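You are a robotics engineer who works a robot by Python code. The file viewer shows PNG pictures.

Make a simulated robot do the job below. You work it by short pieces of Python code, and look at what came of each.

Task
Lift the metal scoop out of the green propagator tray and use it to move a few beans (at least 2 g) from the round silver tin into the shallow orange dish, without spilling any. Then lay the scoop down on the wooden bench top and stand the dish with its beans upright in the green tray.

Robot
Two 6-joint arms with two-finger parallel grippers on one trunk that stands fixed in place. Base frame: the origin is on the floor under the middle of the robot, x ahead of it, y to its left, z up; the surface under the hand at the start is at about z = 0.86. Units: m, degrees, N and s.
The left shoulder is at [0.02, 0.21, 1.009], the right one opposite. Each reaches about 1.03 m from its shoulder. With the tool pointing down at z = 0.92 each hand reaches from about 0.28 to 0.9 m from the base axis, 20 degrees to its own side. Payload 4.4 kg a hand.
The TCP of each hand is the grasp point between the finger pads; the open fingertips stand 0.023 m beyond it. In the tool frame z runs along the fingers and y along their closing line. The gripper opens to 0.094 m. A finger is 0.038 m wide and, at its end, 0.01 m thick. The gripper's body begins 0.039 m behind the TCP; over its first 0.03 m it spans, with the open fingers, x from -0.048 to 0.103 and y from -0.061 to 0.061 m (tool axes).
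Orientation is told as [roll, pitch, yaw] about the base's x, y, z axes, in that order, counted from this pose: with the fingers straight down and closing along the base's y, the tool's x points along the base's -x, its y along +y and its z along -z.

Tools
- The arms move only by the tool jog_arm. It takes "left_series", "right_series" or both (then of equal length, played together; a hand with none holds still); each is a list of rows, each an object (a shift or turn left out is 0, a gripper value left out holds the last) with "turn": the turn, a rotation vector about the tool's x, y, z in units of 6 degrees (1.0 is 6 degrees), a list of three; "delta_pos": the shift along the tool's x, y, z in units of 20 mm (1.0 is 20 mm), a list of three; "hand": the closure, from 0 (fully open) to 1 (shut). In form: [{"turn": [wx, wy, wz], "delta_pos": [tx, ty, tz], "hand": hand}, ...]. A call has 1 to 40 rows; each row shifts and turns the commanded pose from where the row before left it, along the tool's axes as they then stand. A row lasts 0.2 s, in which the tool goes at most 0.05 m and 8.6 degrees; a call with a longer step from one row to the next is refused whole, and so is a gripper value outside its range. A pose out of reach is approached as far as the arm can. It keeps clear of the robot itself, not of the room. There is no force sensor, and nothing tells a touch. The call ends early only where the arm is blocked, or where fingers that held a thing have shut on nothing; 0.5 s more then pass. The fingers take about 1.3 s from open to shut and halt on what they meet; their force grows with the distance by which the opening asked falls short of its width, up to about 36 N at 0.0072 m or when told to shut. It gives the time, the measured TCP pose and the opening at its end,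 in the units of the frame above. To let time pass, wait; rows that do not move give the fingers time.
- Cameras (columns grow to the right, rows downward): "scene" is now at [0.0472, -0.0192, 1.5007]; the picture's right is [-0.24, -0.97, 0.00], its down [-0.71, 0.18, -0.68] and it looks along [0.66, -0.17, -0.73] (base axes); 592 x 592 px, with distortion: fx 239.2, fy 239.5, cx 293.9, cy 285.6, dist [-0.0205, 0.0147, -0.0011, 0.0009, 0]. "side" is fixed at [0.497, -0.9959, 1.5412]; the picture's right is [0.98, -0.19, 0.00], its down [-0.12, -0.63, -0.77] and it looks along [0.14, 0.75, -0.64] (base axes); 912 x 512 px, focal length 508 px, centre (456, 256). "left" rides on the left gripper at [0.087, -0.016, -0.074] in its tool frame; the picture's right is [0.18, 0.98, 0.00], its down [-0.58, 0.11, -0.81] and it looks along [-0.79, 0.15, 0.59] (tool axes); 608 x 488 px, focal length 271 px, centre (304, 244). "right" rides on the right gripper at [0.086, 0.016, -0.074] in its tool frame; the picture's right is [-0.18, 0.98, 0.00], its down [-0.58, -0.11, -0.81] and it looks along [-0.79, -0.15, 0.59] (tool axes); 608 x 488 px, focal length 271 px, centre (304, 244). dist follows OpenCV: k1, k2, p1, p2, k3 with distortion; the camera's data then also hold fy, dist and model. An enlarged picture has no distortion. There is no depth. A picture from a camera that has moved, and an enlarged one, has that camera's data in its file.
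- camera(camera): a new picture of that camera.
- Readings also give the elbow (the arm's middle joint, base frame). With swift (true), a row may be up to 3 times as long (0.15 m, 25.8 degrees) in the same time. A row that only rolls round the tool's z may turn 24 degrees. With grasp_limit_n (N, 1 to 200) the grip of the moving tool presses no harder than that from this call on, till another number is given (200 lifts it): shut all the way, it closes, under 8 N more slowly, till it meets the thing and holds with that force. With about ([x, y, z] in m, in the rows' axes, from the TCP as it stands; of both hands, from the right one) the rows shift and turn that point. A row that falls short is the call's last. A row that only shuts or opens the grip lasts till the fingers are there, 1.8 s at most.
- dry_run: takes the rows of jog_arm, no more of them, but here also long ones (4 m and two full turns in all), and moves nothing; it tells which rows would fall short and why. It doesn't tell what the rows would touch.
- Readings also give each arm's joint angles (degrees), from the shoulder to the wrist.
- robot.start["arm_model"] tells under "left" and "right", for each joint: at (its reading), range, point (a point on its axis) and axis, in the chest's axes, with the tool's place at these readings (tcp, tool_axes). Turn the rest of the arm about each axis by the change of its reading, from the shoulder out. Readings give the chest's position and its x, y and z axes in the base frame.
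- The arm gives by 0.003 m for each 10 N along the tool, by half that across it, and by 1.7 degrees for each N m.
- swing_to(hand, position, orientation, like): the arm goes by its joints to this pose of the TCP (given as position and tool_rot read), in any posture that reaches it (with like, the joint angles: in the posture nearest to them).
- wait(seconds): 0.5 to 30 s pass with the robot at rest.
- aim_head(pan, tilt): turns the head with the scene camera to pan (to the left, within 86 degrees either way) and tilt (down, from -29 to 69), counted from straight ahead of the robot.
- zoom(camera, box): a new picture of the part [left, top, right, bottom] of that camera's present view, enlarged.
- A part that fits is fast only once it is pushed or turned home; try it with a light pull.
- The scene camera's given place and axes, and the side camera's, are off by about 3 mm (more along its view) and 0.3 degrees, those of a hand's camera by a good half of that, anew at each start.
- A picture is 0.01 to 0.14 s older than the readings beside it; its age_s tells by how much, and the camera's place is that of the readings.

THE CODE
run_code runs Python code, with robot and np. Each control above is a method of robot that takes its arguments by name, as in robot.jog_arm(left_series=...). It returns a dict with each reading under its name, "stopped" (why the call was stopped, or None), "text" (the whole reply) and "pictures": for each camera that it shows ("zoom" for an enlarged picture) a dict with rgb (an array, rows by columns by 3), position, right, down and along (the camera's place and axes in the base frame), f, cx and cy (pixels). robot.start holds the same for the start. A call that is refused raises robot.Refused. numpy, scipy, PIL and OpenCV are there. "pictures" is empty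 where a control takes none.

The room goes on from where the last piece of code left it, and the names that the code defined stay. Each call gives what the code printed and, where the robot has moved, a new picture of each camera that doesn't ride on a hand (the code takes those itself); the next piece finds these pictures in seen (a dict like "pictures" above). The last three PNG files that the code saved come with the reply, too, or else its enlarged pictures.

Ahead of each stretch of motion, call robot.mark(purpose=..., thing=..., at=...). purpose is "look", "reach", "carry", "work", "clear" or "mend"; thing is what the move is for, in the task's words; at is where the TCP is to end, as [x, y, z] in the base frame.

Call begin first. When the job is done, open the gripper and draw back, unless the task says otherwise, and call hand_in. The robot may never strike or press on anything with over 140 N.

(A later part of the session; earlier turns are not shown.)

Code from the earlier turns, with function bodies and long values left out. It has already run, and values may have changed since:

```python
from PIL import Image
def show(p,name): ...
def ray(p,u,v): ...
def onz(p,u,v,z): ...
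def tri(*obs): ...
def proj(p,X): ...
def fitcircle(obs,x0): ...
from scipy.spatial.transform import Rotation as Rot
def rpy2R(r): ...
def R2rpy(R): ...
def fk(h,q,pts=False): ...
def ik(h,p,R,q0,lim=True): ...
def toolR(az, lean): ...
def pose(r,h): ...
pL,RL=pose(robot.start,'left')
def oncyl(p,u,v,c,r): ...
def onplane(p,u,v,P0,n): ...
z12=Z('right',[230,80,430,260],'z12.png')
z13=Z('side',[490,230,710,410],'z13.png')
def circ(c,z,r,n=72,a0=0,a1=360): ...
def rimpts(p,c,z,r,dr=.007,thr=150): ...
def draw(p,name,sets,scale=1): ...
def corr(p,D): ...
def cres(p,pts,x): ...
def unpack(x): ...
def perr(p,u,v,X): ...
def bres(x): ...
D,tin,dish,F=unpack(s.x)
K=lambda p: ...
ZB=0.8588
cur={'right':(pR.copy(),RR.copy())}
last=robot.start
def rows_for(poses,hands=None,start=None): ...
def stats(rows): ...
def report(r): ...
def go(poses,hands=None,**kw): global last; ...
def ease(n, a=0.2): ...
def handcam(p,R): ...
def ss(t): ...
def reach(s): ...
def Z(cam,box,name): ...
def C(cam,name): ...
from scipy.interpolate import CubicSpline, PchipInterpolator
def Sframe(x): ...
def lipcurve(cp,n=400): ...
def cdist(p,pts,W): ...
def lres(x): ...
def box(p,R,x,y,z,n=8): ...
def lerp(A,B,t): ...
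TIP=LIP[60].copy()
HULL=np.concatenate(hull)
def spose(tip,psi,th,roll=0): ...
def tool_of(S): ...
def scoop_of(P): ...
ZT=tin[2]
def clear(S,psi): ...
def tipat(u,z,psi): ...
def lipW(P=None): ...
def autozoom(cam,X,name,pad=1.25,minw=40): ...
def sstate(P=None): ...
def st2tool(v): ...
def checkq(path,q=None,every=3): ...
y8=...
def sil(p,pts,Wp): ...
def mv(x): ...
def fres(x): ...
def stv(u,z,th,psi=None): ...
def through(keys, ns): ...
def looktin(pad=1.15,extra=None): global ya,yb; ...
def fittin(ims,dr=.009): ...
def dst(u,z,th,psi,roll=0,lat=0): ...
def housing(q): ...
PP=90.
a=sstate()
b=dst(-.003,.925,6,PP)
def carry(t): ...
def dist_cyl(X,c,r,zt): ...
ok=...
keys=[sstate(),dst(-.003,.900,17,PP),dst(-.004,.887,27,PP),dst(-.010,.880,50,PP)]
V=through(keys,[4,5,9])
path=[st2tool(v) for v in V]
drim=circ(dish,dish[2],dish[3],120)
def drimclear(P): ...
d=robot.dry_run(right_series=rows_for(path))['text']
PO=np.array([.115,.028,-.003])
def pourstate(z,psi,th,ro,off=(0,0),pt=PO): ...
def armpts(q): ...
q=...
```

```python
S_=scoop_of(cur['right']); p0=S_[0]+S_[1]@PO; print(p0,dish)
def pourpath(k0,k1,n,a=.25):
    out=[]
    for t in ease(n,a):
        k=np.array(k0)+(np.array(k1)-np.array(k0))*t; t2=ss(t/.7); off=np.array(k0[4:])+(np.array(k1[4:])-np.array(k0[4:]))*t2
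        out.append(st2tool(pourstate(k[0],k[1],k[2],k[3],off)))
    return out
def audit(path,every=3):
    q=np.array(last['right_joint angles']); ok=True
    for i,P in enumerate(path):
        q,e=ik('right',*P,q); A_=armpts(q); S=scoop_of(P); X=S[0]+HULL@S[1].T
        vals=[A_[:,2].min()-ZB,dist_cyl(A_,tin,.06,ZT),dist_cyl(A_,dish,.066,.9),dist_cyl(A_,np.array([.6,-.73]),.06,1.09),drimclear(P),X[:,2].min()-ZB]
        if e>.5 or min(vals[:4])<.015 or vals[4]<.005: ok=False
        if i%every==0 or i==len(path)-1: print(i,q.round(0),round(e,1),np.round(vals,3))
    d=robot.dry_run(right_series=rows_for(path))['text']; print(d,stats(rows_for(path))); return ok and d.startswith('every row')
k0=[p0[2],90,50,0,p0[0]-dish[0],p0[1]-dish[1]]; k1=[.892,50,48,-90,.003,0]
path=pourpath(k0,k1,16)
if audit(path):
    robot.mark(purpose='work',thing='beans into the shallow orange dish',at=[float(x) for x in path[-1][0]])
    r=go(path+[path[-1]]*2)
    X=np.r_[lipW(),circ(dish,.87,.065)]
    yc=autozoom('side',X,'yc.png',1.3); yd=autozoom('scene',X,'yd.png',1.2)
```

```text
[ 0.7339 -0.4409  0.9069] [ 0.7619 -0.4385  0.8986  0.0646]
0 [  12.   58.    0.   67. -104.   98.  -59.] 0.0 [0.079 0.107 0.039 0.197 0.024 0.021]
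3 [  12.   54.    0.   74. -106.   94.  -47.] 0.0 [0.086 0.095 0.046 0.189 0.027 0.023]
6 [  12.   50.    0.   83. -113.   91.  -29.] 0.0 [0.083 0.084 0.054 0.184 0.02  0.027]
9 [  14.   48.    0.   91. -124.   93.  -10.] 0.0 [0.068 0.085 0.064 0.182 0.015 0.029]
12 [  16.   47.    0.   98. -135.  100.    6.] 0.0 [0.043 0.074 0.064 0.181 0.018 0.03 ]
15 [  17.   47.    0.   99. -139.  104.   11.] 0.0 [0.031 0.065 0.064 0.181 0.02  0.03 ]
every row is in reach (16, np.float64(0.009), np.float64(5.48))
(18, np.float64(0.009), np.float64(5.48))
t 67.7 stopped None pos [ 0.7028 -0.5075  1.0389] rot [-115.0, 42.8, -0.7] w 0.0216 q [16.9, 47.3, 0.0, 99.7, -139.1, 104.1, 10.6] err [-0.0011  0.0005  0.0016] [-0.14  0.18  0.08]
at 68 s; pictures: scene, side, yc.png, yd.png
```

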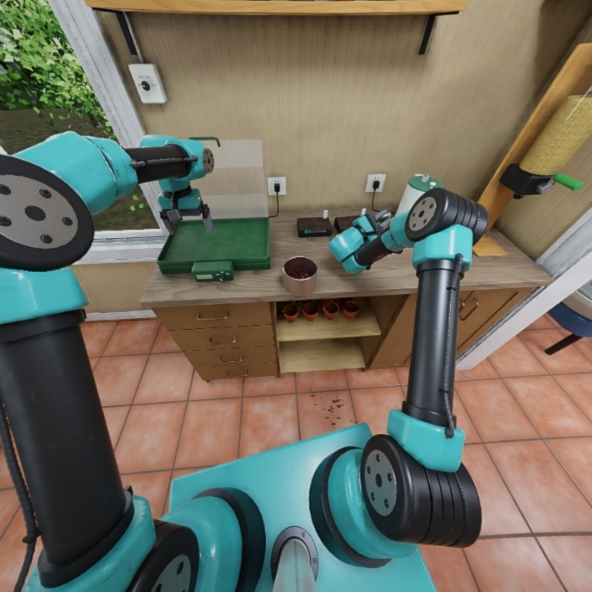

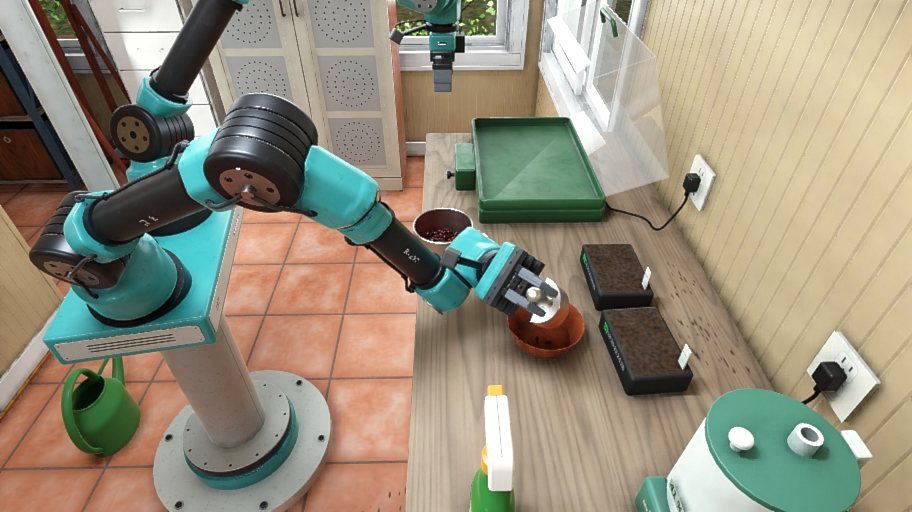

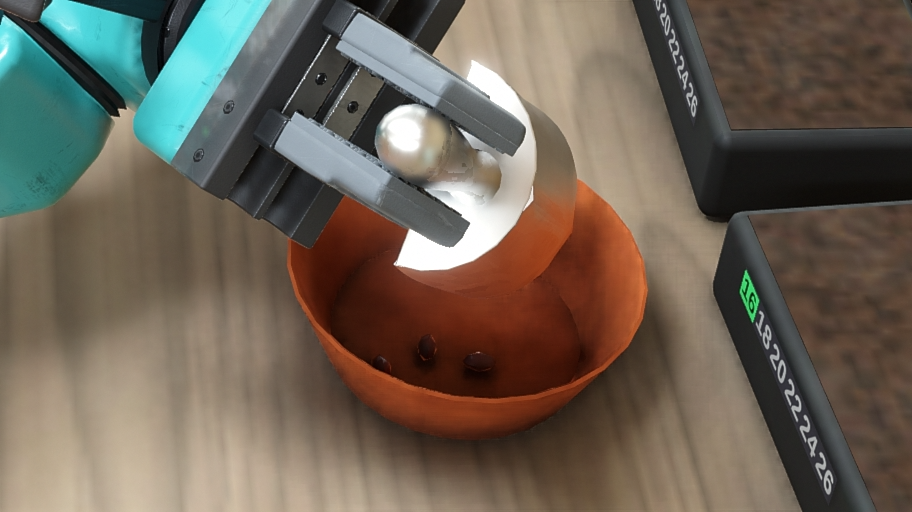

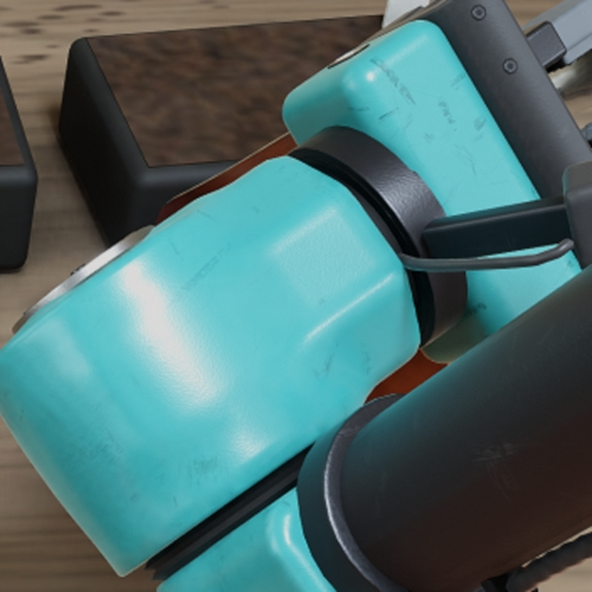

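```python
res=[]
for psi in [44,48,52,56]:
  for th in [20,30,40,48]:
    q=np.array(last['right_joint angles'])
    for ro in [-100,-105,-110,-115,-120]:
        P=st2tool(pourstate(.9,psi,th,ro)); q,e=ik('right',*P,q,lim=False)
        if q[4]>-162 and q[5]<113:
            res.append([np.degrees(np.arcsin(-np.cos(np.radians(th))*np.cos(np.radians(ro)))),psi,th,ro,q[4],q[5],.9+ZB+.017-armpts(q)[:,2].min()])
res=np.array(res); print(res[np.argsort(-res[:,0])][:22].round(3))
```

```text
[[  28.024   52.      20.    -120.    -152.05   111.475    0.953]
 [  28.024   56.      20.    -120.    -156.642  108.488    0.952]
 [  25.659   52.      30.    -120.    -158.439  112.208    0.941]
 [  23.399   48.      20.    -115.    -144.087  110.921    0.941]
 [  23.399   52.      20.    -115.    -148.879  108.069    0.941]
 [  23.399   56.      20.    -115.    -153.54   105.091    0.941]
 [  21.469   52.      30.    -115.    -154.511  109.438    0.93 ]
 [  21.469   48.      30.    -115.    -149.996  112.29     0.931]
 [  21.469   56.      30.    -115.    -158.919  106.495    0.929]
 [  18.89    48.      40.    -115.    -156.275  112.352    0.921]
 [  18.89    52.      40.    -115.    -160.486  109.588    0.92 ]
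 [  18.747   56.      20.    -110.    -150.289  101.672    0.929]
 [  18.747   48.      20.    -110.    -140.78   107.486    0.93 ]
 [  18.747   44.      20.    -110.    -135.866  110.188    0.929]
 [  18.747   52.      20.    -110.    -145.59   104.644    0.929]
 [  17.229   48.      30.    -110.    -145.934  109.496    0.921]
 [  17.229   52.      30.    -110.    -150.503  106.655    0.92 ]
 [  17.229   44.      30.    -110.    -141.28   112.228    0.921]
 [  17.229   56.      30.    -110.    -154.984  103.715    0.919]
 [  16.427   48.      48.    -115.    -161.331  111.451    0.913]
 [  15.189   56.      40.    -110.    -160.151  104.725    0.91 ]
 [  15.189   52.      40.    -110.    -155.918  107.559    0.911]]
at 68 s; pictures: none, as the robot has not moved
```

```python
k2=[.921,50,40,-115,.004,-.002]
path=pourpath(k1,k2,7,.3)
if audit(path):
    robot.mark(purpose='work',thing='beans into the shallow orange dish',at=[float(x) for x in path[-1][0]])
    r=go(path+[path[-1]]*2)
    X=np.r_[lipW(),circ(dish,.87,.065)]
    yc=autozoom('side',X,'yc.png',1.3); yd=autozoom('scene',X,'yd.png',1.2)
```

```text
0 [  17.   47.    0.  100. -140.  104.   12.] 0.0 [0.03  0.065 0.065 0.179 0.021 0.031]
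3 [  21.   46.    0.  102. -151.  106.   23.] 0.0 [0.024 0.068 0.067 0.16  0.034 0.05 ]
6 [  23.   46.    0.  103. -158.  109.   31.] 0.0 [0.016 0.076 0.065 0.148 0.045 0.064]
every row is in reach (7, np.float64(0.0057), np.float64(5.35))
(9, np.float64(0.0057), np.float64(5.35))
t 69.6 stopped None pos [ 0.681  -0.5187  1.0507] rot [-123.6, 24.6, 12.1] w 0.0216 q [23.1, 45.7, 0.0, 102.9, -158.6, 108.9, 31.3] err [-0.0009  0.0002  0.0014] [-0.05  0.15  0.12]
at 70 s; pictures: scene, side, yc.png, yd.png
```

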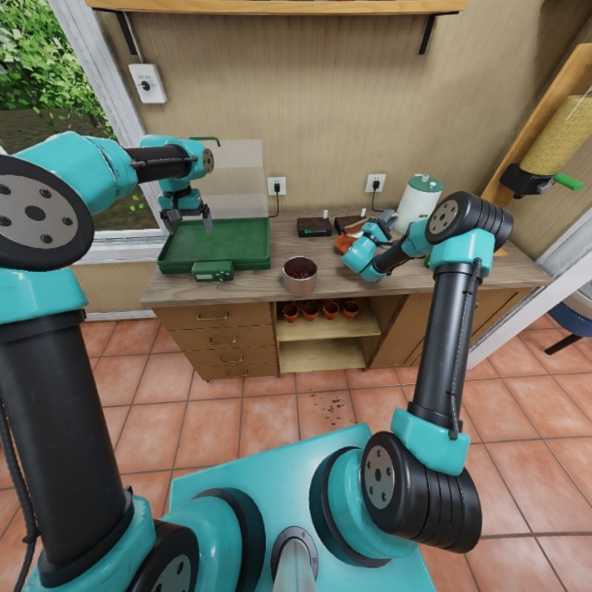

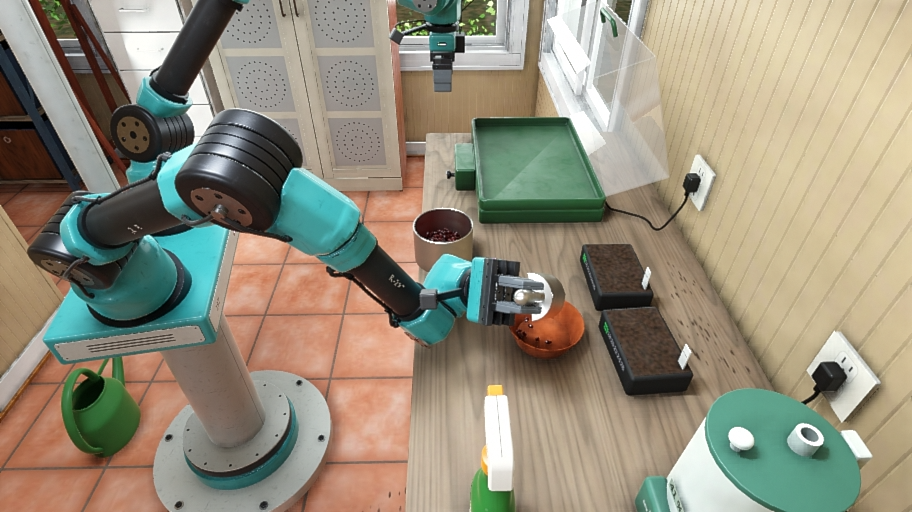

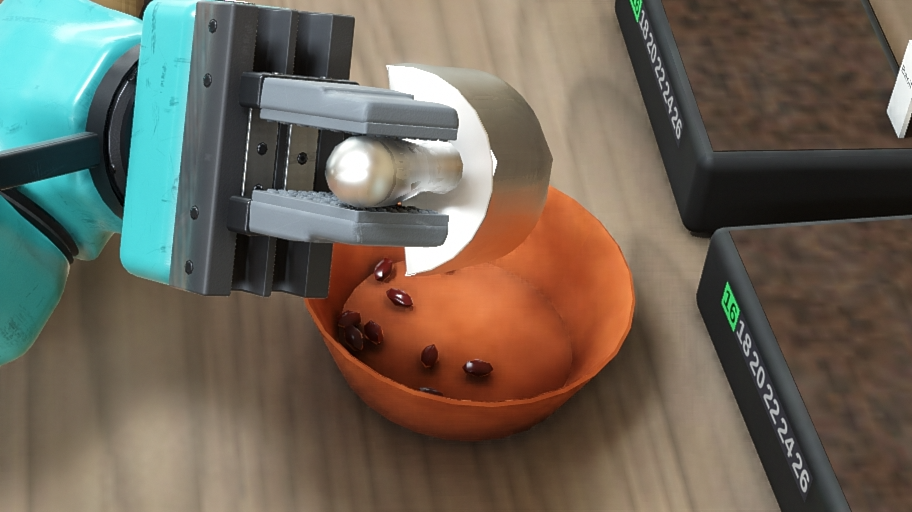

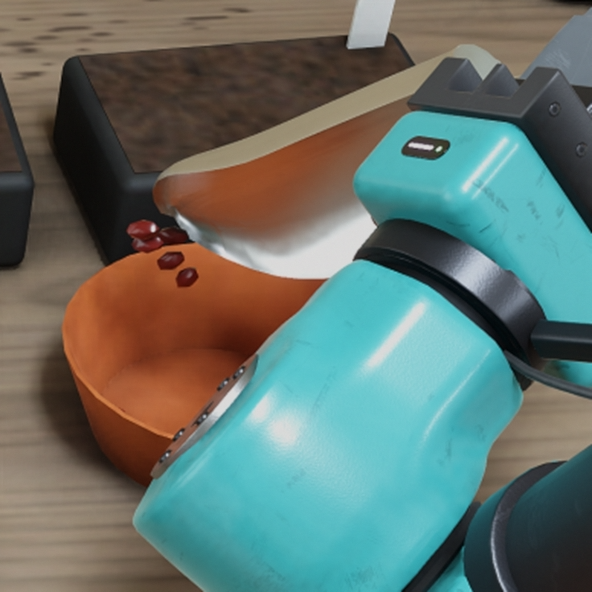

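```python
print('floor',fitcircle([(K(z12),[(157,112),(322,105),(238,194),(175,165),(300,168)]),(K(z13),[(220,290),(290,247),(371,303),(345,265)]),(K(yc),[(343,310),(572,345),(545,295),(500,266),(560,385)])],[.762,-.438,.863,.045]))
print('rim',fitcircle([(K(yc),[(304,299),(635,300),(490,403),(590,380),(360,363),(600,220)]),(K(yd),[(63,325),(85,385),(150,428),(90,278)])],[.762,-.438,.9,.065]))
BD=np.array([onz(K(yc),*uv,.866) for uv in [(383,269),(400,297),(349,319),(354,338),(373,332),(429,355),(478,367),(430,396),(450,263)]]); print(BD[:,:2]-dish[:2])
def rockR(az,rho,gam):
    az,rho,gam=np.radians([az,rho,gam]); h=np.array([np.cos(az),np.sin(az),0]); dn=np.array([0,0,-1.])
    c_=h*np.cos(gam)+dn*np.sin(gam); d0=dn*np.cos(gam)-h*np.sin(gam); b0=np.cross(c_,d0)
    a_=d0*np.cos(rho)-b0*np.sin(rho); return np.stack([a_,np.cross(c_,a_),c_],1)
CC=np.array([.092,0,-.008])
def rockpose(cen,az,rho,gam):
    Rs=rockR(az,rho,gam); return tool_of((np.array(cen)-Rs@CC,Rs))
S_=scoop_of(cur['right']); g_=S_[1].T@[0,0,-1]; print('now',g_,np.degrees(np.arctan2(S_[1][1,2],S_[1][0,2])),S_[0]+S_[1]@CC)
for az in [110,125,140,150,160,170]:
    q=np.array(last['right_joint angles'])
    for rho in [25,0,-30]:
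        P=rockpose([dish[0],dish[1],.8625+.043],az,rho,0); q,e=ik('right',*P,q,lim=False); A_=armpts(q)
        print(az,rho,q.round(0),round(e,1),'low',A_[A_[:,2].argmin()],'tin',round(dist_cyl(A_,tin,.06,ZT),3),'rim',round(drimclear(P),4))
yd2=autozoom('scene',lipW()[40:81],'yd.png',1.5,minw=26)
STK=np.array([[.1317,-.0104,-.0052],[.1288,-.019,-.0065],[.1323,.0141,-.005],[.1336,-.0019,-.0095],[.1339,.0059,-.01],[.13,.001,-.0158],[.1247,.0063,-.0218]])
draw(yd2,'yd.png',[proj(K(yd2),S_[0]+STK@S_[1].T)])
```

```text
floor (array([ 0.7625, -0.438 ,  0.8601,  0.0462]), array([ 0.0003,  0.0006, -0.    ,  0.0001, -0.0002, -0.0001, -0.0012,  0.0006,  0.    ,  0.0001,  0.0003,  0.0004,  0.0004, -0.0013]))
rim (array([ 0.7622, -0.4389,  0.899 ,  0.0647]), array([ 0.0008, -0.    , -0.0008,  0.001 , -0.0006,  0.0001, -0.0002,  0.0005, -0.0003, -0.0005]))
[[-0.0187  0.0377]
 [-0.0165  0.0215]
 [-0.0402  0.0141]
 [-0.0411  0.004 ]
 [-0.0327  0.0056]
 [-0.0145 -0.0101]
 [ 0.0025 -0.0197]
 [-0.0206 -0.0301]
 [ 0.0094  0.0356]]
now [0.6428 0.6943 0.3237] 156.68540735050928 [ 0.7604 -0.4358  0.9568]
110 25 [  11.   56.    0.   89. -122.  125.  -13.] 0.0 low [ 0.6581 -0.3053  0.8608] tin 0.024 rim 0.0236
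110 0 [  12.   59.    0.   81. -143.  119.  -46.] 0.0 low [ 0.697  -0.3326  0.8507] tin 0.045 rim 0.028
110 -30 [  12.   64.    0.   73. -158.  104.  -77.] 0.0 low [ 0.7215 -0.3423  0.8337] tin 0.055 rim 0.0216
125 25 [  14.   53.    0.   95. -135.  117.   -9.] 0.0 low [ 0.6274 -0.3493  0.8649] tin 0.033 rim 0.0236
125 0 [  14.   56.    0.   88. -153.  113.  -39.] 0.0 low [ 0.6582 -0.3543  0.8568] tin 0.03 rim 0.028
125 -30 [  14.   60.    0.   81. -169.  100.  -68.] 0.0 low [ 0.6839 -0.3617  0.8424] tin 0.021 rim 0.0216
140 25 [  17.   50.    0.   98. -149.  109.   -5.] 0.0 low [ 0.6008 -0.3866  0.869 ] tin 0.041 rim 0.0236
140 0 [  17.   53.    0.   92. -165.  107.  -31.] 0.0 low [ 0.6274 -0.3868  0.864 ] tin 0.021 rim 0.028
140 -30 [  16.   56.    0.   86. -181.   97.  -59.] 0.0 low [ 0.654  -0.3913  0.8527] tin 0.004 rim 0.0216
150 25 [  20.   48.    0.   99. -159.  103.   -2.] 0.0 low [ 0.5881 -0.4158  0.8726] tin 0.05 rim 0.0237
150 0 [  19.   51.    0.   94. -173.  102.  -26.] 0.0 low [ 0.6122 -0.4136  0.8698] tin 0.028 rim 0.028
150 -30 [  18.   54.    0.   89. -190.   94.  -53.] 0.0 low [ 0.6393 -0.4155  0.8607] tin 0.018 rim 0.0216
160 25 [  22.   47.    0.   98. -169.   97.    3.] 0.0 low [ 0.5799 -0.4481  0.8776] tin 0.069 rim 0.0236
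160 0 [  21.   49.    0.   95. -182.   98.  -20.] 0.0 low [ 0.6016 -0.4435  0.8768] tin 0.05 rim 0.028
160 -30 [  20.   52.    0.   90. -199.   92.  -47.] 0.0 low [ 0.629  -0.4424  0.87  ] tin 0.042 rim 0.0216
170 25 [  25.   47.    0.   96. -179.   90.    8.] 0.0 low [ 0.5767 -0.4827  0.8844] tin 0.094 rim 0.0236
170 0 [  23.   48.    0.   94. -192.   94.  -14.] 0.0 low [ 0.5962 -0.4757  0.8855] tin 0.078 rim 0.028
170 -30 [  22.   51.    0.   90. -209.   91.  -39.] 0.0 low [ 0.6212 -0.4009  0.8801] tin 0.069 rim 0.0216
at 70 s; pictures: yd.png
```

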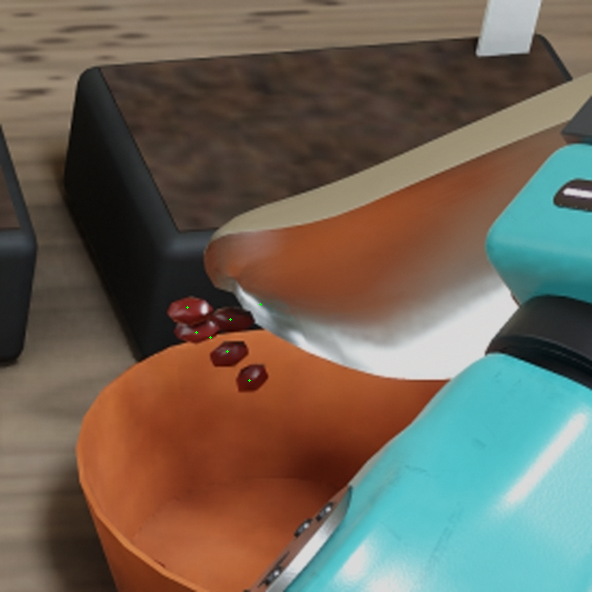

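```python
OPEN=.05
def leftpose(S,pt,nang,tilt,side):
    # pad edge of the lower finger at scoop-frame point pt; nang: wall normal's angle in the scoop's plane
    n=S[1]@[np.cos(np.radians(nang)),np.sin(np.radians(nang)),0]; c_=S[1][:,2]; t=np.radians(tilt)
    z=-n*np.cos(t)-c_*np.sin(t); up=c_*np.cos(t)-n*np.sin(t); y=up*side; R=np.stack([np.cross(y,z),y,z],1)
    return S[0]+S[1]@pt+up*OPEN/2-z*.023,R
qL=np.array(last['left_joint angles'])
for psi in [100,115,130]:
  for th,zt in [(-22,.985),(-32,1.003)]:
    S=spose(tipat(.003,zt,psi),psi,th); qr,e=ik('right',*tool_of(S),[-0.8,46,0,83,-34,63,-103]); AR=armpts(qr)
    for side in (1,-1):
        P=leftpose(S,np.array([.133,0,-.024]),0,28,side); q=qL.copy(); mn=99
        for t in np.linspace(.05,1,20):
            q,e=ik('left',*lerp((pL,RL),P,t),q,lim=False); mn=min(mn,abs(q[5]))
        LB=np.r_[box(*P,(-.048,.026),(-.05,.05),(-.2,-.039)),box(*P,(.08,.12),(-.032,0),(-.1,-.065),3),box(*P,(-.019,.019),(-.04,.04),(-.04,.023))]
        print(psi,th,side,P[0],q.round(0),round(e,1),'min j6',round(mn),'turn',round(np.degrees(Rot.from_matrix(P[1]@RL.T).magnitude())),'gap',np.linalg.norm(LB[:,None]-AR[None],axis=2).min().round(3),'cam',P[0]+P[1]@[.087,-.016,-.074])
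```

```text
100 -22 1 [ 0.6291 -0.187   1.0215] [ -34.   49.    0.   82.   22.   34. -154.] 0.0 min j6 25 turn 159 gap 0.009 cam [ 0.7044 -0.113   1.0679]
100 -22 -1 [ 0.6291 -0.187   1.0215] [-34.  49.   0.  82.  22.  34.  26.] 0.0 min j6 34 turn 45 gap 0.009 cam [ 0.5373 -0.1674  1.0884]
100 -32 1 [ 0.6302 -0.1932  1.0384] [ -37.   50.    0.   79.    7.   42. -139.] 0.0 min j6 37 turn 159 gap 0.009 cam [ 0.707  -0.128   1.0945]
100 -32 -1 [ 0.6302 -0.1932  1.0384] [-37.  50.   0.  79.   7.  42.  41.] 0.0 min j6 42 turn 37 gap 0.009 cam [ 0.5405 -0.1855  1.1105]
115 -22 1 [ 0.6291 -0.187   1.0215] [ -36.   47.    0.   89.   11.   21. -131.] 0.0 min j6 18 turn 145 gap 0.006 cam [ 0.6827 -0.096   1.0679]
115 -22 -1 [ 0.6291 -0.187   1.0215] [-36.  47.   0.  89.  11.  21.  49.] 0.0 min j6 21 turn 54 gap 0.006 cam [ 0.5353 -0.1918  1.0884]
115 -32 1 [ 0.6317 -0.1927  1.0384] [ -38.   48.    0.   85.   -3.   33. -116.] 0.0 min j6 32 turn 144 gap 0.005 cam [ 0.6891 -0.1099  1.0945]
115 -32 -1 [ 0.6317 -0.1927  1.0384] [-38.  48.   0.  85.  -3.  33.  64.] 0.0 min j6 33 turn 47 gap 0.005 cam [ 0.5431 -0.2085  1.1105]
130 -22 1 [ 0.6291 -0.187   1.0215] [-37.  45.   0. 103. -46.   7. -63.] 0.0 min j6 7 turn 131 gap 0.007 cam [ 0.6573 -0.0853  1.0679]
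130 -22 -1 [ 0.6291 -0.187   1.0215] [-37.  45.   0. 103. -46.   7. 117.] 0.0 min j6 7 turn 65 gap 0.007 cam [ 0.5398 -0.2159  1.0884]
130 -32 1 [ 0.6331 -0.1918  1.0384] [-40.  47.   0.  91. -20.  27. -87.] 0.0 min j6 27 turn 130 gap 0.002 cam [ 0.6671 -0.0969  1.0945]
130 -32 -1 [ 0.6331 -0.1918  1.0384] [-40.  47.   0.  91. -20.  27.  93.] 0.0 min j6 27 turn 59 gap 0.002 cam [ 0.5516 -0.23    1.1105]
at 70 s; pictures: none, as the robot has not moved
```

```python
from scipy.spatial import cKDTree
def leftside(S,pt,nang,slant,tilt,sg,op):
    # long side edge (tool -x side) of the lower pad at pt; tool z along the wall's tangent
    n=S[1]@[np.cos(np.radians(nang)),np.sin(np.radians(nang)),0]; c_=S[1][:,2]; tg=np.cross(c_,n)*sg; s_,t=np.radians([slant,tilt])
    z=tg*np.cos(s_)-c_*np.sin(s_); up0=c_*np.cos(s_)+tg*np.sin(s_); x=n*np.cos(t)+up0*np.sin(t); up=up0*np.cos(t)-n*np.sin(t)
    R=np.stack([x,np.cross(z,x),z],1); return S[0]+S[1]@pt+up*op/2+x*.019-z*.005,R
def leftend(S,pt,nang,tilt,side,op):
    global OPEN; OPEN=op; return leftpose(S,pt,nang,tilt,side)
def leftpts(P,op,q=None):
    out=[box(*P,(-.026,.026),(-.05,.05),(-.1,-.039),10),box(*P,(-.048,-.02),(-.018,.018),(-.085,-.048),4),box(*P,(.08,.12),(-.032,0),(-.1,-.065),4),box(*P,(-.019,.019),(-op/2-.014,op/2+.014),(-.04,.023)),box(*P,(-.04,.04),(-.04,.04),(-.22,-.1),10)]
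    if q is not None:
        _,_,J,Ax=fk('left',q,True); out.append(np.concatenate([J[5]+s_*Ax[5]+.042*np.r_[np.eye(3),-np.eye(3)] for s_ in (-.075,.075)]))
    return np.concatenate(out)
for psi in [115,135,150,170]:
  for th,zt in [(-12,.975),(-28,.997)]:
    S=spose(tipat(.003,zt,psi),psi,th); qr,er=ik('right',*tool_of(S),[-0.8,46,0,83,-34,63,-103]); T_=cKDTree(armpts(qr))
    for nm,f in [('end0',lambda pt:leftend(S,pt,0,0,-1,.035)),('end15',lambda pt:leftend(S,pt,0,15,-1,.035)),('end28',lambda pt:leftend(S,pt,0,28,-1,.04)),('side0',lambda pt:leftside(S,pt,0,0,10,1,.035)),('side20',lambda pt:leftside(S,pt,0,20,10,1,.035))]:
        P=f(np.array([.133,0,-.024])); P2=f(np.array([.133,0,.006])); q=qL.copy(); mn=99
        for t in np.linspace(.1,1,10):
            q,e=ik('left',*lerp((pL,RL),P,t),q,lim=False); mn=min(mn,abs(q[5]))
        print(psi,th,nm,round(er,1),q.round(0),'min j6',round(mn),'turn',round(np.degrees(Rot.from_matrix(P[1]@RL.T).magnitude())),'gap',T_.query(leftpts(P,.035))[0].min().round(3),T_.query(leftpts(P2,.035))[0].min().round(3),'low',leftpts(P,.035)[:,2].min().round(3))
```

```text
115 -12 end0 0.0 [-19.  49.   0.  97. 114.  40. -64.] min j6 30 turn 85 gap 0.026 0.012 low 0.959
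115 -12 end15 0.0 [-25.  47.   0.  92.  89.  23. -35.] min j6 22 turn 72 gap 0.022 0.006 low 0.965
115 -12 end28 0.0 [-33.  47.   0.  90.  43.  16.  15.] min j6 16 turn 61 gap 0.014 0.003 low 0.969
115 -12 side0 0.0 [-22.  83.   0.  23.  65. 128.  12.] min j6 80 turn 94 gap 0.012 0.003 low 0.945
115 -12 side20 0.0 [-27.  79.   0.  27.  43. 124.   0.] min j6 78 turn 78 gap 0.004 0.003 low 0.959
115 -28 end0 0.0 [-27.  45.   0.  91.  80.  21. -25.] min j6 21 turn 71 gap 0.027 0.009 low 0.988
115 -28 end15 0.0 [-34.  45.   0.  90.  29.  18.  31.] min j6 18 turn 59 gap 0.023 0.003 low 0.99
115 -28 end28 0.0 [-37.  47.   0.  88.   1.  27.  59.] min j6 27 turn 50 gap 0.013 0.002 low 0.993
115 -28 side0 0.0 [-23.  84.   0.  19.  68. 129.  33.] min j6 81 turn 91 gap 0.005 0.004 low 0.969
115 -28 side20 0.0 [-27.  88.   0.   3.  55. 138.  32.] min j6 80 turn 76 gap 0.003 0.002 low 0.984
135 -12 end0 0.0 [-21.  49.   0. 109. 155.  44. -96.] min j6 14 turn 94 gap 0.027 0.009 low 0.959
135 -12 end15 0.0 [-24.  46.   0. 105. 157.  22. -94.] min j6 6 turn 83 gap 0.022 0.005 low 0.965
135 -12 end28 0.0 [-36.  46.   0.  96.  48.  -3.  24.] min j6 2 turn 74 gap 0.014 0.001 low 0.969
135 -12 side0 0.0 [-21.  71.   0.  49.  64. 104.  -1.] min j6 78 turn 91 gap 0.004 0.004 low 0.945
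135 -12 side20 0.0 [-25.  68.   0.  49.  47.  99.  -0.] min j6 77 turn 72 gap 0.002 0.002 low 0.959
135 -28 end0 0.0 [-25.  44.   0. 103. 155.  18. -91.] min j6 4 turn 82 gap 0.032 0.012 low 0.988
135 -28 end15 0.0 [ -26.   44.    0.  102. -173.    1.  238.] min j6 1 turn 73 gap 0.024 0.004 low 0.99
135 -28 end28 0.0 [-39.  46.   0.  98. -37.  18. 113.] min j6 18 turn 66 gap 0.006 0.005 low 0.993
135 -28 side0 0.0 [-21.  71.   0.  47.  65. 105.  19.] min j6 79 turn 90 gap 0.004 0.004 low 0.969
135 -28 side20 0.0 [-26.  71.   0.  40.  48. 108.  20.] min j6 79 turn 72 gap 0.003 0.003 low 0.984
150 -12 end0 0.0 [-41.  50.   0. 111.  20. -51.  65.] min j6 3 turn 102 gap 0.03 0.009 low 0.959
150 -12 end15 0.0 [-40.  47.   0. 103.  39. -28.  46.] min j6 3 turn 93 gap 0.026 0.007 low 0.965
150 -12 end28 0.0 [ -30.   45.    0.  110. -144.   21.  223.] min j6 8 turn 86 gap 0.01 0.005 low 0.969
150 -12 side0 0.0 [-19.  65.   0.  63.  69.  89.  -7.] min j6 76 turn 90 gap 0.007 0.003 low 0.945
150 -12 side20 0.0 [-24.  62.   0.  61.  52.  83.  -0.] min j6 76 turn 70 gap 0.005 0.004 low 0.959
150 -28 end0 0.0 [ -28.   45.    0.  112. -164.   31.  241.] min j6 2 turn 92 gap 0.034 0.009 low 0.988
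150 -28 end15 0.0 [ -32.   44.    0.  110. -129.   18.  210.] min j6 11 turn 84 gap 0.018 0.004 low 0.99
150 -28 end28 0.0 [-39.  46.   0. 102. -64.  21. 152.] min j6 21 turn 79 gap 0.004 0.001 low 0.993
150 -28 side0 0.0 [-20.  64.   0.  61.  69.  89.  12.] min j6 78 turn 92 gap 0.009 0.004 low 0.969
150 -28 side20 0.0 [-24.  64.   0.  54.  52.  91.  19.] min j6 78 turn 73 gap 0.004 0.002 low 0.984
170 -12 end0 0.0 [ -34.   53.    0.  117. -150.   66.  244.] min j6 5 turn 115 gap 0.047 0.024 low 0.959
170 -12 end15 0.0 [ -35.   49.    0.  115. -137.   49.  235.] min j6 11 turn 107 gap 0.033 0.008 low 0.965
170 -12 end28 0.0 [ -37.   48.    0.  111. -117.   36.  218.] min j6 18 turn 102 gap 0.014 0.007 low 0.969
170 -12 side0 0.0 [-19.  59.   0.  78.  82.  70. -18.] min j6 66 turn 92 gap 0.006 0.005 low 0.945
170 -12 side20 0.0 [-23.  56.   0.  75.  61.  62.  -2.] min j6 62 turn 73 gap 0.004 0.001 low 0.959
170 -28 end0 0.0 [ -36.   47.    0.  114. -133.   46.  231.] min j6 13 turn 107 gap 0.031 0.007 low 0.988
170 -28 end15 0.0 [ -38.   46.    0.  109. -107.   34.  209.] min j6 21 turn 101 gap 0.009 0.006 low 0.99
170 -28 end28 0.0 [-41.  47.   0. 101. -70.  33. 177.] min j6 30 turn 97 gap 0.005 0.003 low 0.993
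170 -28 side0 0.0 [-19.  57.   0.  76.  81.  70.   1.] min j6 70 turn 97 gap 0.016 0.003 low 0.969
170 -28 side20 0.0 [-24.  57.   0.  69.  59.  69.  17.] min j6 69 turn 78 gap 0.003 0.002 low 0.984
at 70 s; pictures: none, as the robot has not moved
```

```python
def leftshut(S,pt,nang,tilt,vert):
    n=S[1]@[np.cos(np.radians(nang)),np.sin(np.radians(nang)),0]; c_=S[1][:,2]; t=np.radians(tilt)
    z=-n*np.cos(t)-c_*np.sin(t); up=c_*np.cos(t)-n*np.sin(t)
    if vert: y=-up; R=np.stack([np.cross(y,z),y,z],1); h=.010
    else: x=-up; R=np.stack([x,np.cross(z,x),z],1); h=.019
    return S[0]+S[1]@pt-up*h-z*.023,R
for psi in [85,100,115]:
  for th,zt in [(-18,.982),(-30,1.0)]:
    S=spose(tipat(.003,zt,psi),psi,th); qr,er=ik('right',*tool_of(S),[-0.8,46,0,83,-34,63,-103]); T_=cKDTree(armpts(qr))
    for vert in (1,0):
      for nang in (5,-20):
        f=lambda pt:leftshut(S,pt,nang,10,vert)
        P=f(np.array([.133,0,-.024])); P2=f(np.array([.133,0,.006])); q=qL.copy(); mn=99
        for t in np.linspace(.1,1,10):
            q,e=ik('left',*lerp((pL,RL),P,t),q,lim=False); mn=min(mn,abs(q[5]))
        print(psi,th,vert,nang,round(er,1),q.round(0),'min j6',round(mn),'turn',round(np.degrees(Rot.from_matrix(P[1]@RL.T).magnitude())),'gap',T_.query(leftpts(P,0))[0].min().round(3),T_.query(leftpts(P2,0))[0].min().round(3),'low',leftpts(P,0)[:,2].min().round(3))
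Image.fromarray(np.asarray(y8['rgb']).astype('uint8')).save('a.png')
yy=Z('side',[370,230,570,360],'yy.png'); draw(yy,'yy.png',[proj(K(yy),armpts(last['right_joint angles']))])
```

```text
85 -18 1 5 0.0 [-23.  52.   0.  82.  60.  45. -23.] min j6 45 turn 63 gap 0.066 0.048 low 0.96
85 -18 1 -20 0.0 [-23.  61.   0.  63.  47.  75. -13.] min j6 71 turn 64 gap 0.065 0.046 low 0.957
85 -18 0 5 0.0 [ -22.   52.    0.   83.   61.   45. -114.] min j6 34 turn 97 gap 0.08 0.053 low 0.902
85 -18 0 -20 0.0 [ -22.   61.    0.   64.   47.   74. -104.] min j6 53 turn 112 gap 0.079 0.055 low 0.901
85 -30 1 5 0.0 [-28.  49.   0.  82.  42.  41.  -4.] min j6 41 turn 51 gap 0.065 0.043 low 0.984
85 -30 1 -20 0.0 [-26.  59.   0.  62.  36.  74.  -2.] min j6 73 turn 52 gap 0.057 0.038 low 0.981
85 -30 0 5 0.0 [-27.  49.   0.  82.  42.  41. -96.] min j6 37 turn 92 gap 0.076 0.047 low 0.951
85 -30 0 -20 0.0 [-25.  59.   0.  62.  36.  74. -92.] min j6 58 turn 106 gap 0.071 0.047 low 0.95
100 -18 1 5 0.0 [-24.  49.   0.  90.  75.  30. -29.] min j6 30 turn 67 gap 0.065 0.042 low 0.96
100 -18 1 -20 0.0 [-22.  55.   0.  75.  54.  58. -14.] min j6 58 turn 63 gap 0.055 0.036 low 0.957
100 -18 0 5 0.0 [ -23.   49.    0.   90.   76.   31. -121.] min j6 21 turn 87 gap 0.074 0.046 low 0.902
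100 -18 0 -20 0.0 [ -22.   56.    0.   75.   54.   58. -105.] min j6 44 turn 101 gap 0.07 0.044 low 0.901
100 -30 1 5 0.0 [-30.  46.   0.  89.  45.  25.   3.] min j6 25 turn 56 gap 0.064 0.039 low 0.984
100 -30 1 -20 0.0 [-26.  53.   0.  73.  40.  58.   3.] min j6 58 turn 53 gap 0.056 0.037 low 0.981
100 -30 0 5 0.0 [-29.  46.   0.  90.  46.  25. -89.] min j6 24 turn 80 gap 0.072 0.044 low 0.951
100 -30 0 -20 0.0 [-26.  54.   0.  74.  40.  58. -88.] min j6 50 turn 94 gap 0.07 0.042 low 0.95
115 -18 1 5 0.0 [-23.  47.   0.  96. 105.  20. -52.] min j6 17 turn 73 gap 0.063 0.04 low 0.96
115 -18 1 -20 0.0 [-23.  51.   0.  84.  64.  43. -17.] min j6 43 turn 66 gap 0.058 0.037 low 0.957
115 -18 0 5 0.0 [ -23.   47.    0.   97.  107.   21. -145.] min j6 8 turn 78 gap 0.071 0.043 low 0.902
115 -18 0 -20 0.0 [ -22.   51.    0.   85.   65.   43. -108.] min j6 33 turn 90 gap 0.07 0.041 low 0.901
115 -30 1 5 0.0 [-33.  44.   0.  95.  43.  10.  16.] min j6 10 turn 63 gap 0.064 0.039 low 0.984
115 -30 1 -20 0.0 [-27.  49.   0.  82.  45.  43.   7.] min j6 43 turn 57 gap 0.052 0.034 low 0.981
115 -30 0 5 0.0 [-32.  44.   0.  95.  47.  10. -78.] min j6 8 turn 70 gap 0.071 0.043 low 0.951
115 -30 0 -20 0.0 [-26.  49.   0.  83.  45.  42. -84.] min j6 39 turn 82 gap 0.068 0.041 low 0.95
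at 70 s; pictures: a.png, yy.png
```

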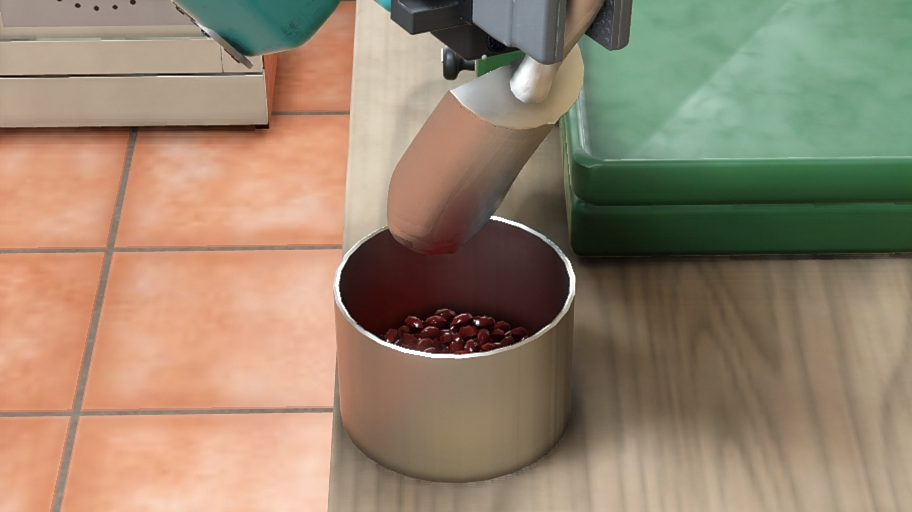

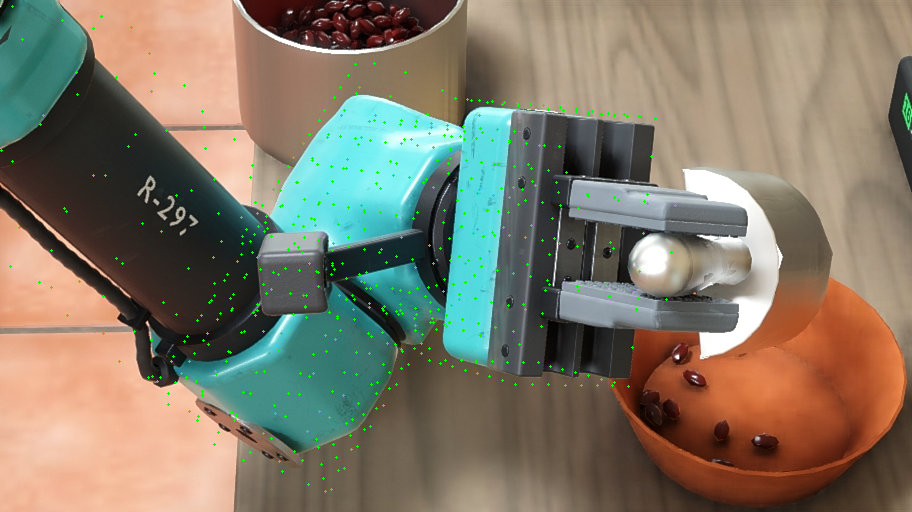

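```python
cur['left']=(pL.copy(),RL.copy())
def go2(rp_=None,lp_=None,rh=None,lh=None,dry=False,**kw):
    global last
    a={}
    if rp_ is not None: a['right_series']=rows_for(rp_,rh,cur['right'])
    if lp_ is not None: a['left_series']=rows_for(lp_,lh,cur['left'])
    print({k:stats(v) for k,v in a.items()})
    if dry:
        d=robot.dry_run(**a)['text']; print(d); return 'short' not in d and 'every row' in d
    r=robot.jog_arm(**a,**kw); last=r
    if rp_ is not None: cur['right']=(rp_[-1][0].copy(),rp_[-1][1].copy())
    if lp_ is not None: cur['left']=(lp_[-1][0].copy(),lp_[-1][1].copy())
    report(r); p,R=pose(r,'left'); print('left',p,r['left_grip_width'],r['left_joint angles'],'err',p-cur['left'][0],np.degrees(Rot.from_matrix(R@cur['left'][1].T).as_rotvec()).round(2)); return r
SW=spose(tipat(.0,.995,90),90,-25); S0=scoop_of(cur['right'])
tip0=S0[0]+S0[1]@TIP; tip1=SW[0]+SW[1]@TIP
N=22; rpath=[]; lpath=[]
LPRE=leftshut(SW,np.array([.155,.001,-.025]),0,10,1)
for t in ease(N,.2):
    _,Rs=lerp(S0,SW,t); tp=tip0+(tip1-tip0)*t; tp[2]+=.025*np.sin(np.pi*t)
    rpath.append(tool_of((tp-Rs@TIP,Rs))); lpath.append(lerp(cur['left'],LPRE,t))
ok=audit(rpath)
qr=np.array(last['right_joint angles']); ql=qL.copy(); gaps=[]
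for P,Lp in zip(rpath,lpath):
    qr,_=ik('right',*P,qr); ql,e=ik('left',*Lp,ql); S=scoop_of(P)
    gaps.append((cKDTree(armpts(qr)).query(leftpts(Lp,.03,ql))[0].min(),dist_cyl(S[0]+HULL@S[1].T,tin,.06,ZT),dist_cyl(box(*P,(-.019,.03),(-.022,.022),(-.02,.036)),dish,.066,.9)))
gaps=np.array(gaps); print(gaps.min(0),ql.round(0))
if ok and gaps[:,0].min()>.03 and gaps[:,1:].min()>.008 and go2(rpath,lpath,dry=True):
    robot.mark(purpose='mend',thing='beans clinging to the metal scoop',at=[float(x) for x in rpath[-1][0]])
    r=go2(rpath,lpath,lh=list(np.clip(np.linspace(.08,1.6,N),0,1)))
    def lookwipe():
        global ya,yb,yl
        X=lipW()[35:86]
        ya=autozoom('side',X+[0,0,.008],'ya.png',2.2,minw=80); yb=autozoom('scene',X,'yb.png',1.6,minw=36); yl=autozoom('left',X,'yl.png',1.8,minw=220)
    lookwipe()
```

```text
0 [  23.   46.    0.  103. -158.  108.   31.] 0.0 [0.019 0.076 0.068 0.149 0.046 0.065]
3 [  20.   41.    0.  107. -153.   97.   26.] 0.0 [0.063 0.087 0.098 0.159 0.052 0.077]
6 [  16.   34.    0.  110. -140.   77.   15.] 0.0 [0.128 0.133 0.131 0.172 0.059 0.099]
9 [  12.   31.    0.  109. -121.   61.   -2.] 0.0 [0.172 0.149 0.142 0.174 0.092 0.116]
12 [  8.  31.   0. 106. -95.  52. -25.] 0.0 [0.171 0.141 0.142 0.17  0.104 0.127]
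15 [  4.  33.   0. 102. -66.  52. -49.] 0.0 [0.155 0.134 0.127 0.17  0.091 0.116]
18 [  2.  37.   0.  97. -43.  59. -68.] 0.0 [0.122 0.093 0.092 0.188 0.102 0.086]
21 [  2.  38.   0.  96. -36.  61. -73.] 0.0 [0.104 0.073 0.077 0.198 0.112 0.075]
every row is in reach (22, np.float64(0.024), np.float64(7.07))
[0.0652 0.0196 0.0427] [-25.  48.   0.  83.  48.  44. -10.]
{'right_series': (22, np.float64(0.024), np.float64(7.07)), 'left_series': (22, np.float64(0.0169), np.float64(3.19))}
every row is in reach
{'right_series': (22, np.float64(0.024), np.float64(7.07)), 'left_series': (22, np.float64(0.0169), np.float64(3.19))}
t 75.0 stopped None pos [ 0.6288 -0.3675  0.9417] rot [11.6, 9.8, 96.1] w 0.0216 q [2.1, 38.3, 0.0, 96.3, -35.8, 61.6, -73.3] err [-0.0008 -0.0016  0.0023] [ 0.05  0.04 -0.11]
left [ 0.6283 -0.141   1.0133] 0.0 [-24.8, 48.3, 0.0, 82.7, 48.5, 44.1, -9.8] err [ 0.0002 -0.0001  0.0021] [-0.1 -0.2 -0.2]
at 75 s; pictures: scene, side, ya.png, yb.png, yl.png
```

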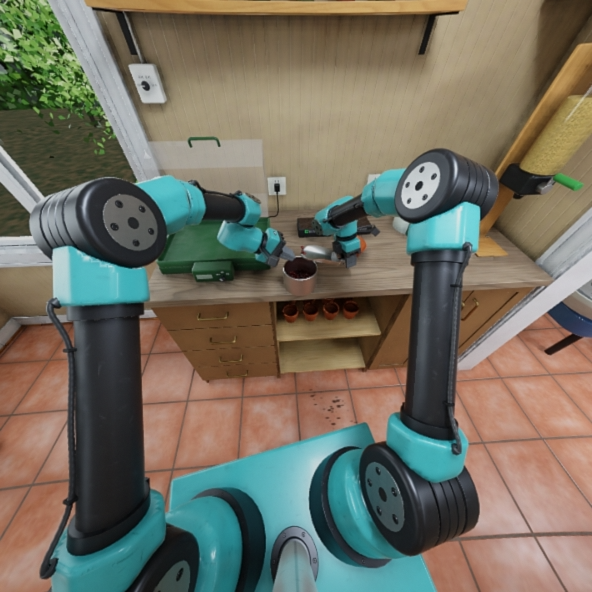

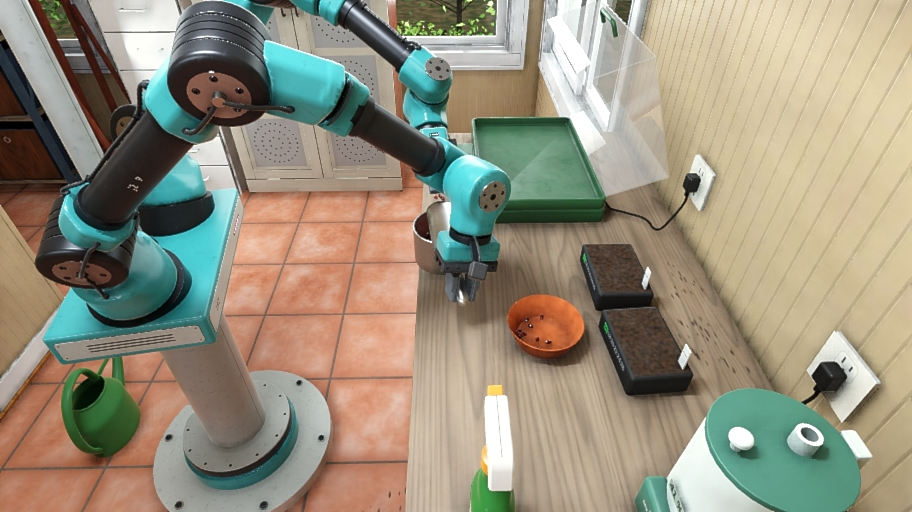

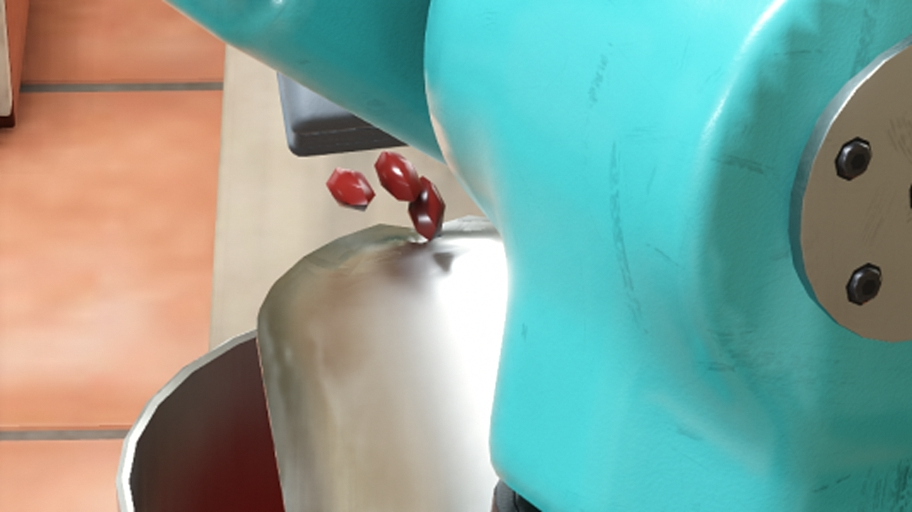

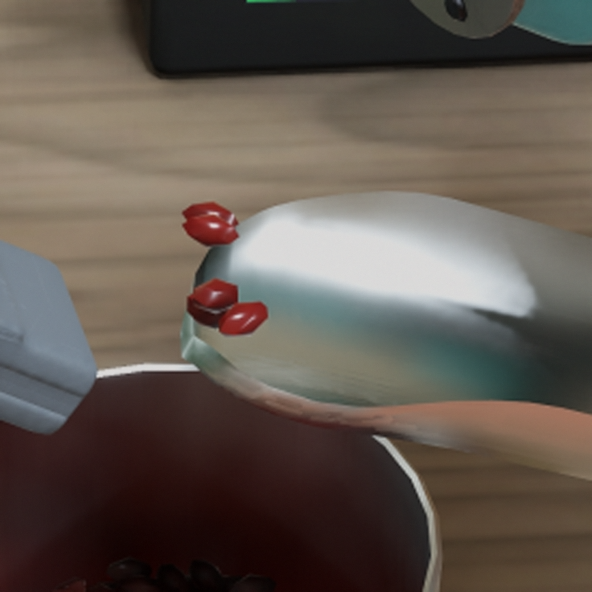

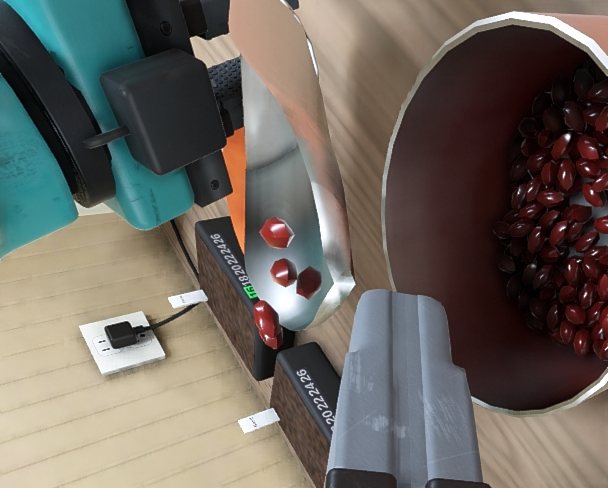

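```python
S_=scoop_of(cur['right'])
for ob in [[(ya,350,187),(yb,243,318),(yl,277,232)],[(ya,397,176),(yb,216,294),(yl,284,272)],[(ya,426,208),(yb,210,311),(yl,309,282)],[(yb,211,230),(yl,265,319)],[(yb,210,215),(yl,269,332)]]:
    X,e=tri(*[(K(p),u,v) for p,u,v in ob]); print(S_[1].T@(X-S_[0]),np.round(e,4))
Pl=cur['left']
for t in [(.019,-.01,.023),(.019,0,.023),(.019,.01,.023),(-.019,-.01,.023)]:
    X=Pl[0]+Pl[1]@t; print(S_[1].T@(X-S_[0]),proj(K(ya),X),proj(K(yb),X),proj(K(yl),X))
X,e=tri((K(ya),288,137),(K(yb),81,397),(K(yl),392,291)); print('finger seam corner',S_[1].T@(X-S_[0]),e)
yq=autozoom('side',circ(dish,.88,.065),'yq.png',1.2)
draw(yl,'a.png',[proj(K(yl),lipW()[::2])],2)
yr=Z('side',[400,190,640,400],'yr.png')
```

```text
[ 0.1295  0.0149 -0.0069] [0.0003 0.0005 0.0006]
[ 0.1322  0.0054 -0.0087] [0.0005 0.0005 0.0007]
[ 0.1287  0.0003 -0.0159] [0.0002 0.0008 0.0008]
[ 0.1319 -0.0104 -0.0033] [0.0007 0.0007]
[ 0.1293 -0.0177 -0.0044] [0.0005 0.0005]
[ 0.155  0.02  -0.025] [[296.9262 125.5957]] [[107.7255 375.6242]] [[367.424  280.7657]]
[ 0.1567  0.02   -0.0348] [[293.6771 146.0762]] [[ 80.8407 410.1453]] [[411.0075 287.7077]]
[ 0.1585  0.02   -0.0447] [[290.4901 166.1651]] [[ 54.3077 444.2148]] [[453.4903 294.4743]]
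[ 0.155 -0.018 -0.025] [[494.9756 104.8582]] [[ 63.5508 263.4452]] [[347.5169 394.4638]]
finger seam corner [ 0.1577  0.0204 -0.0311] [0.0013080843969403332, 0.0007060487029771838, 0.0011172928139430401]
at 75 s; pictures: yq.png, a.png, yr.png
```

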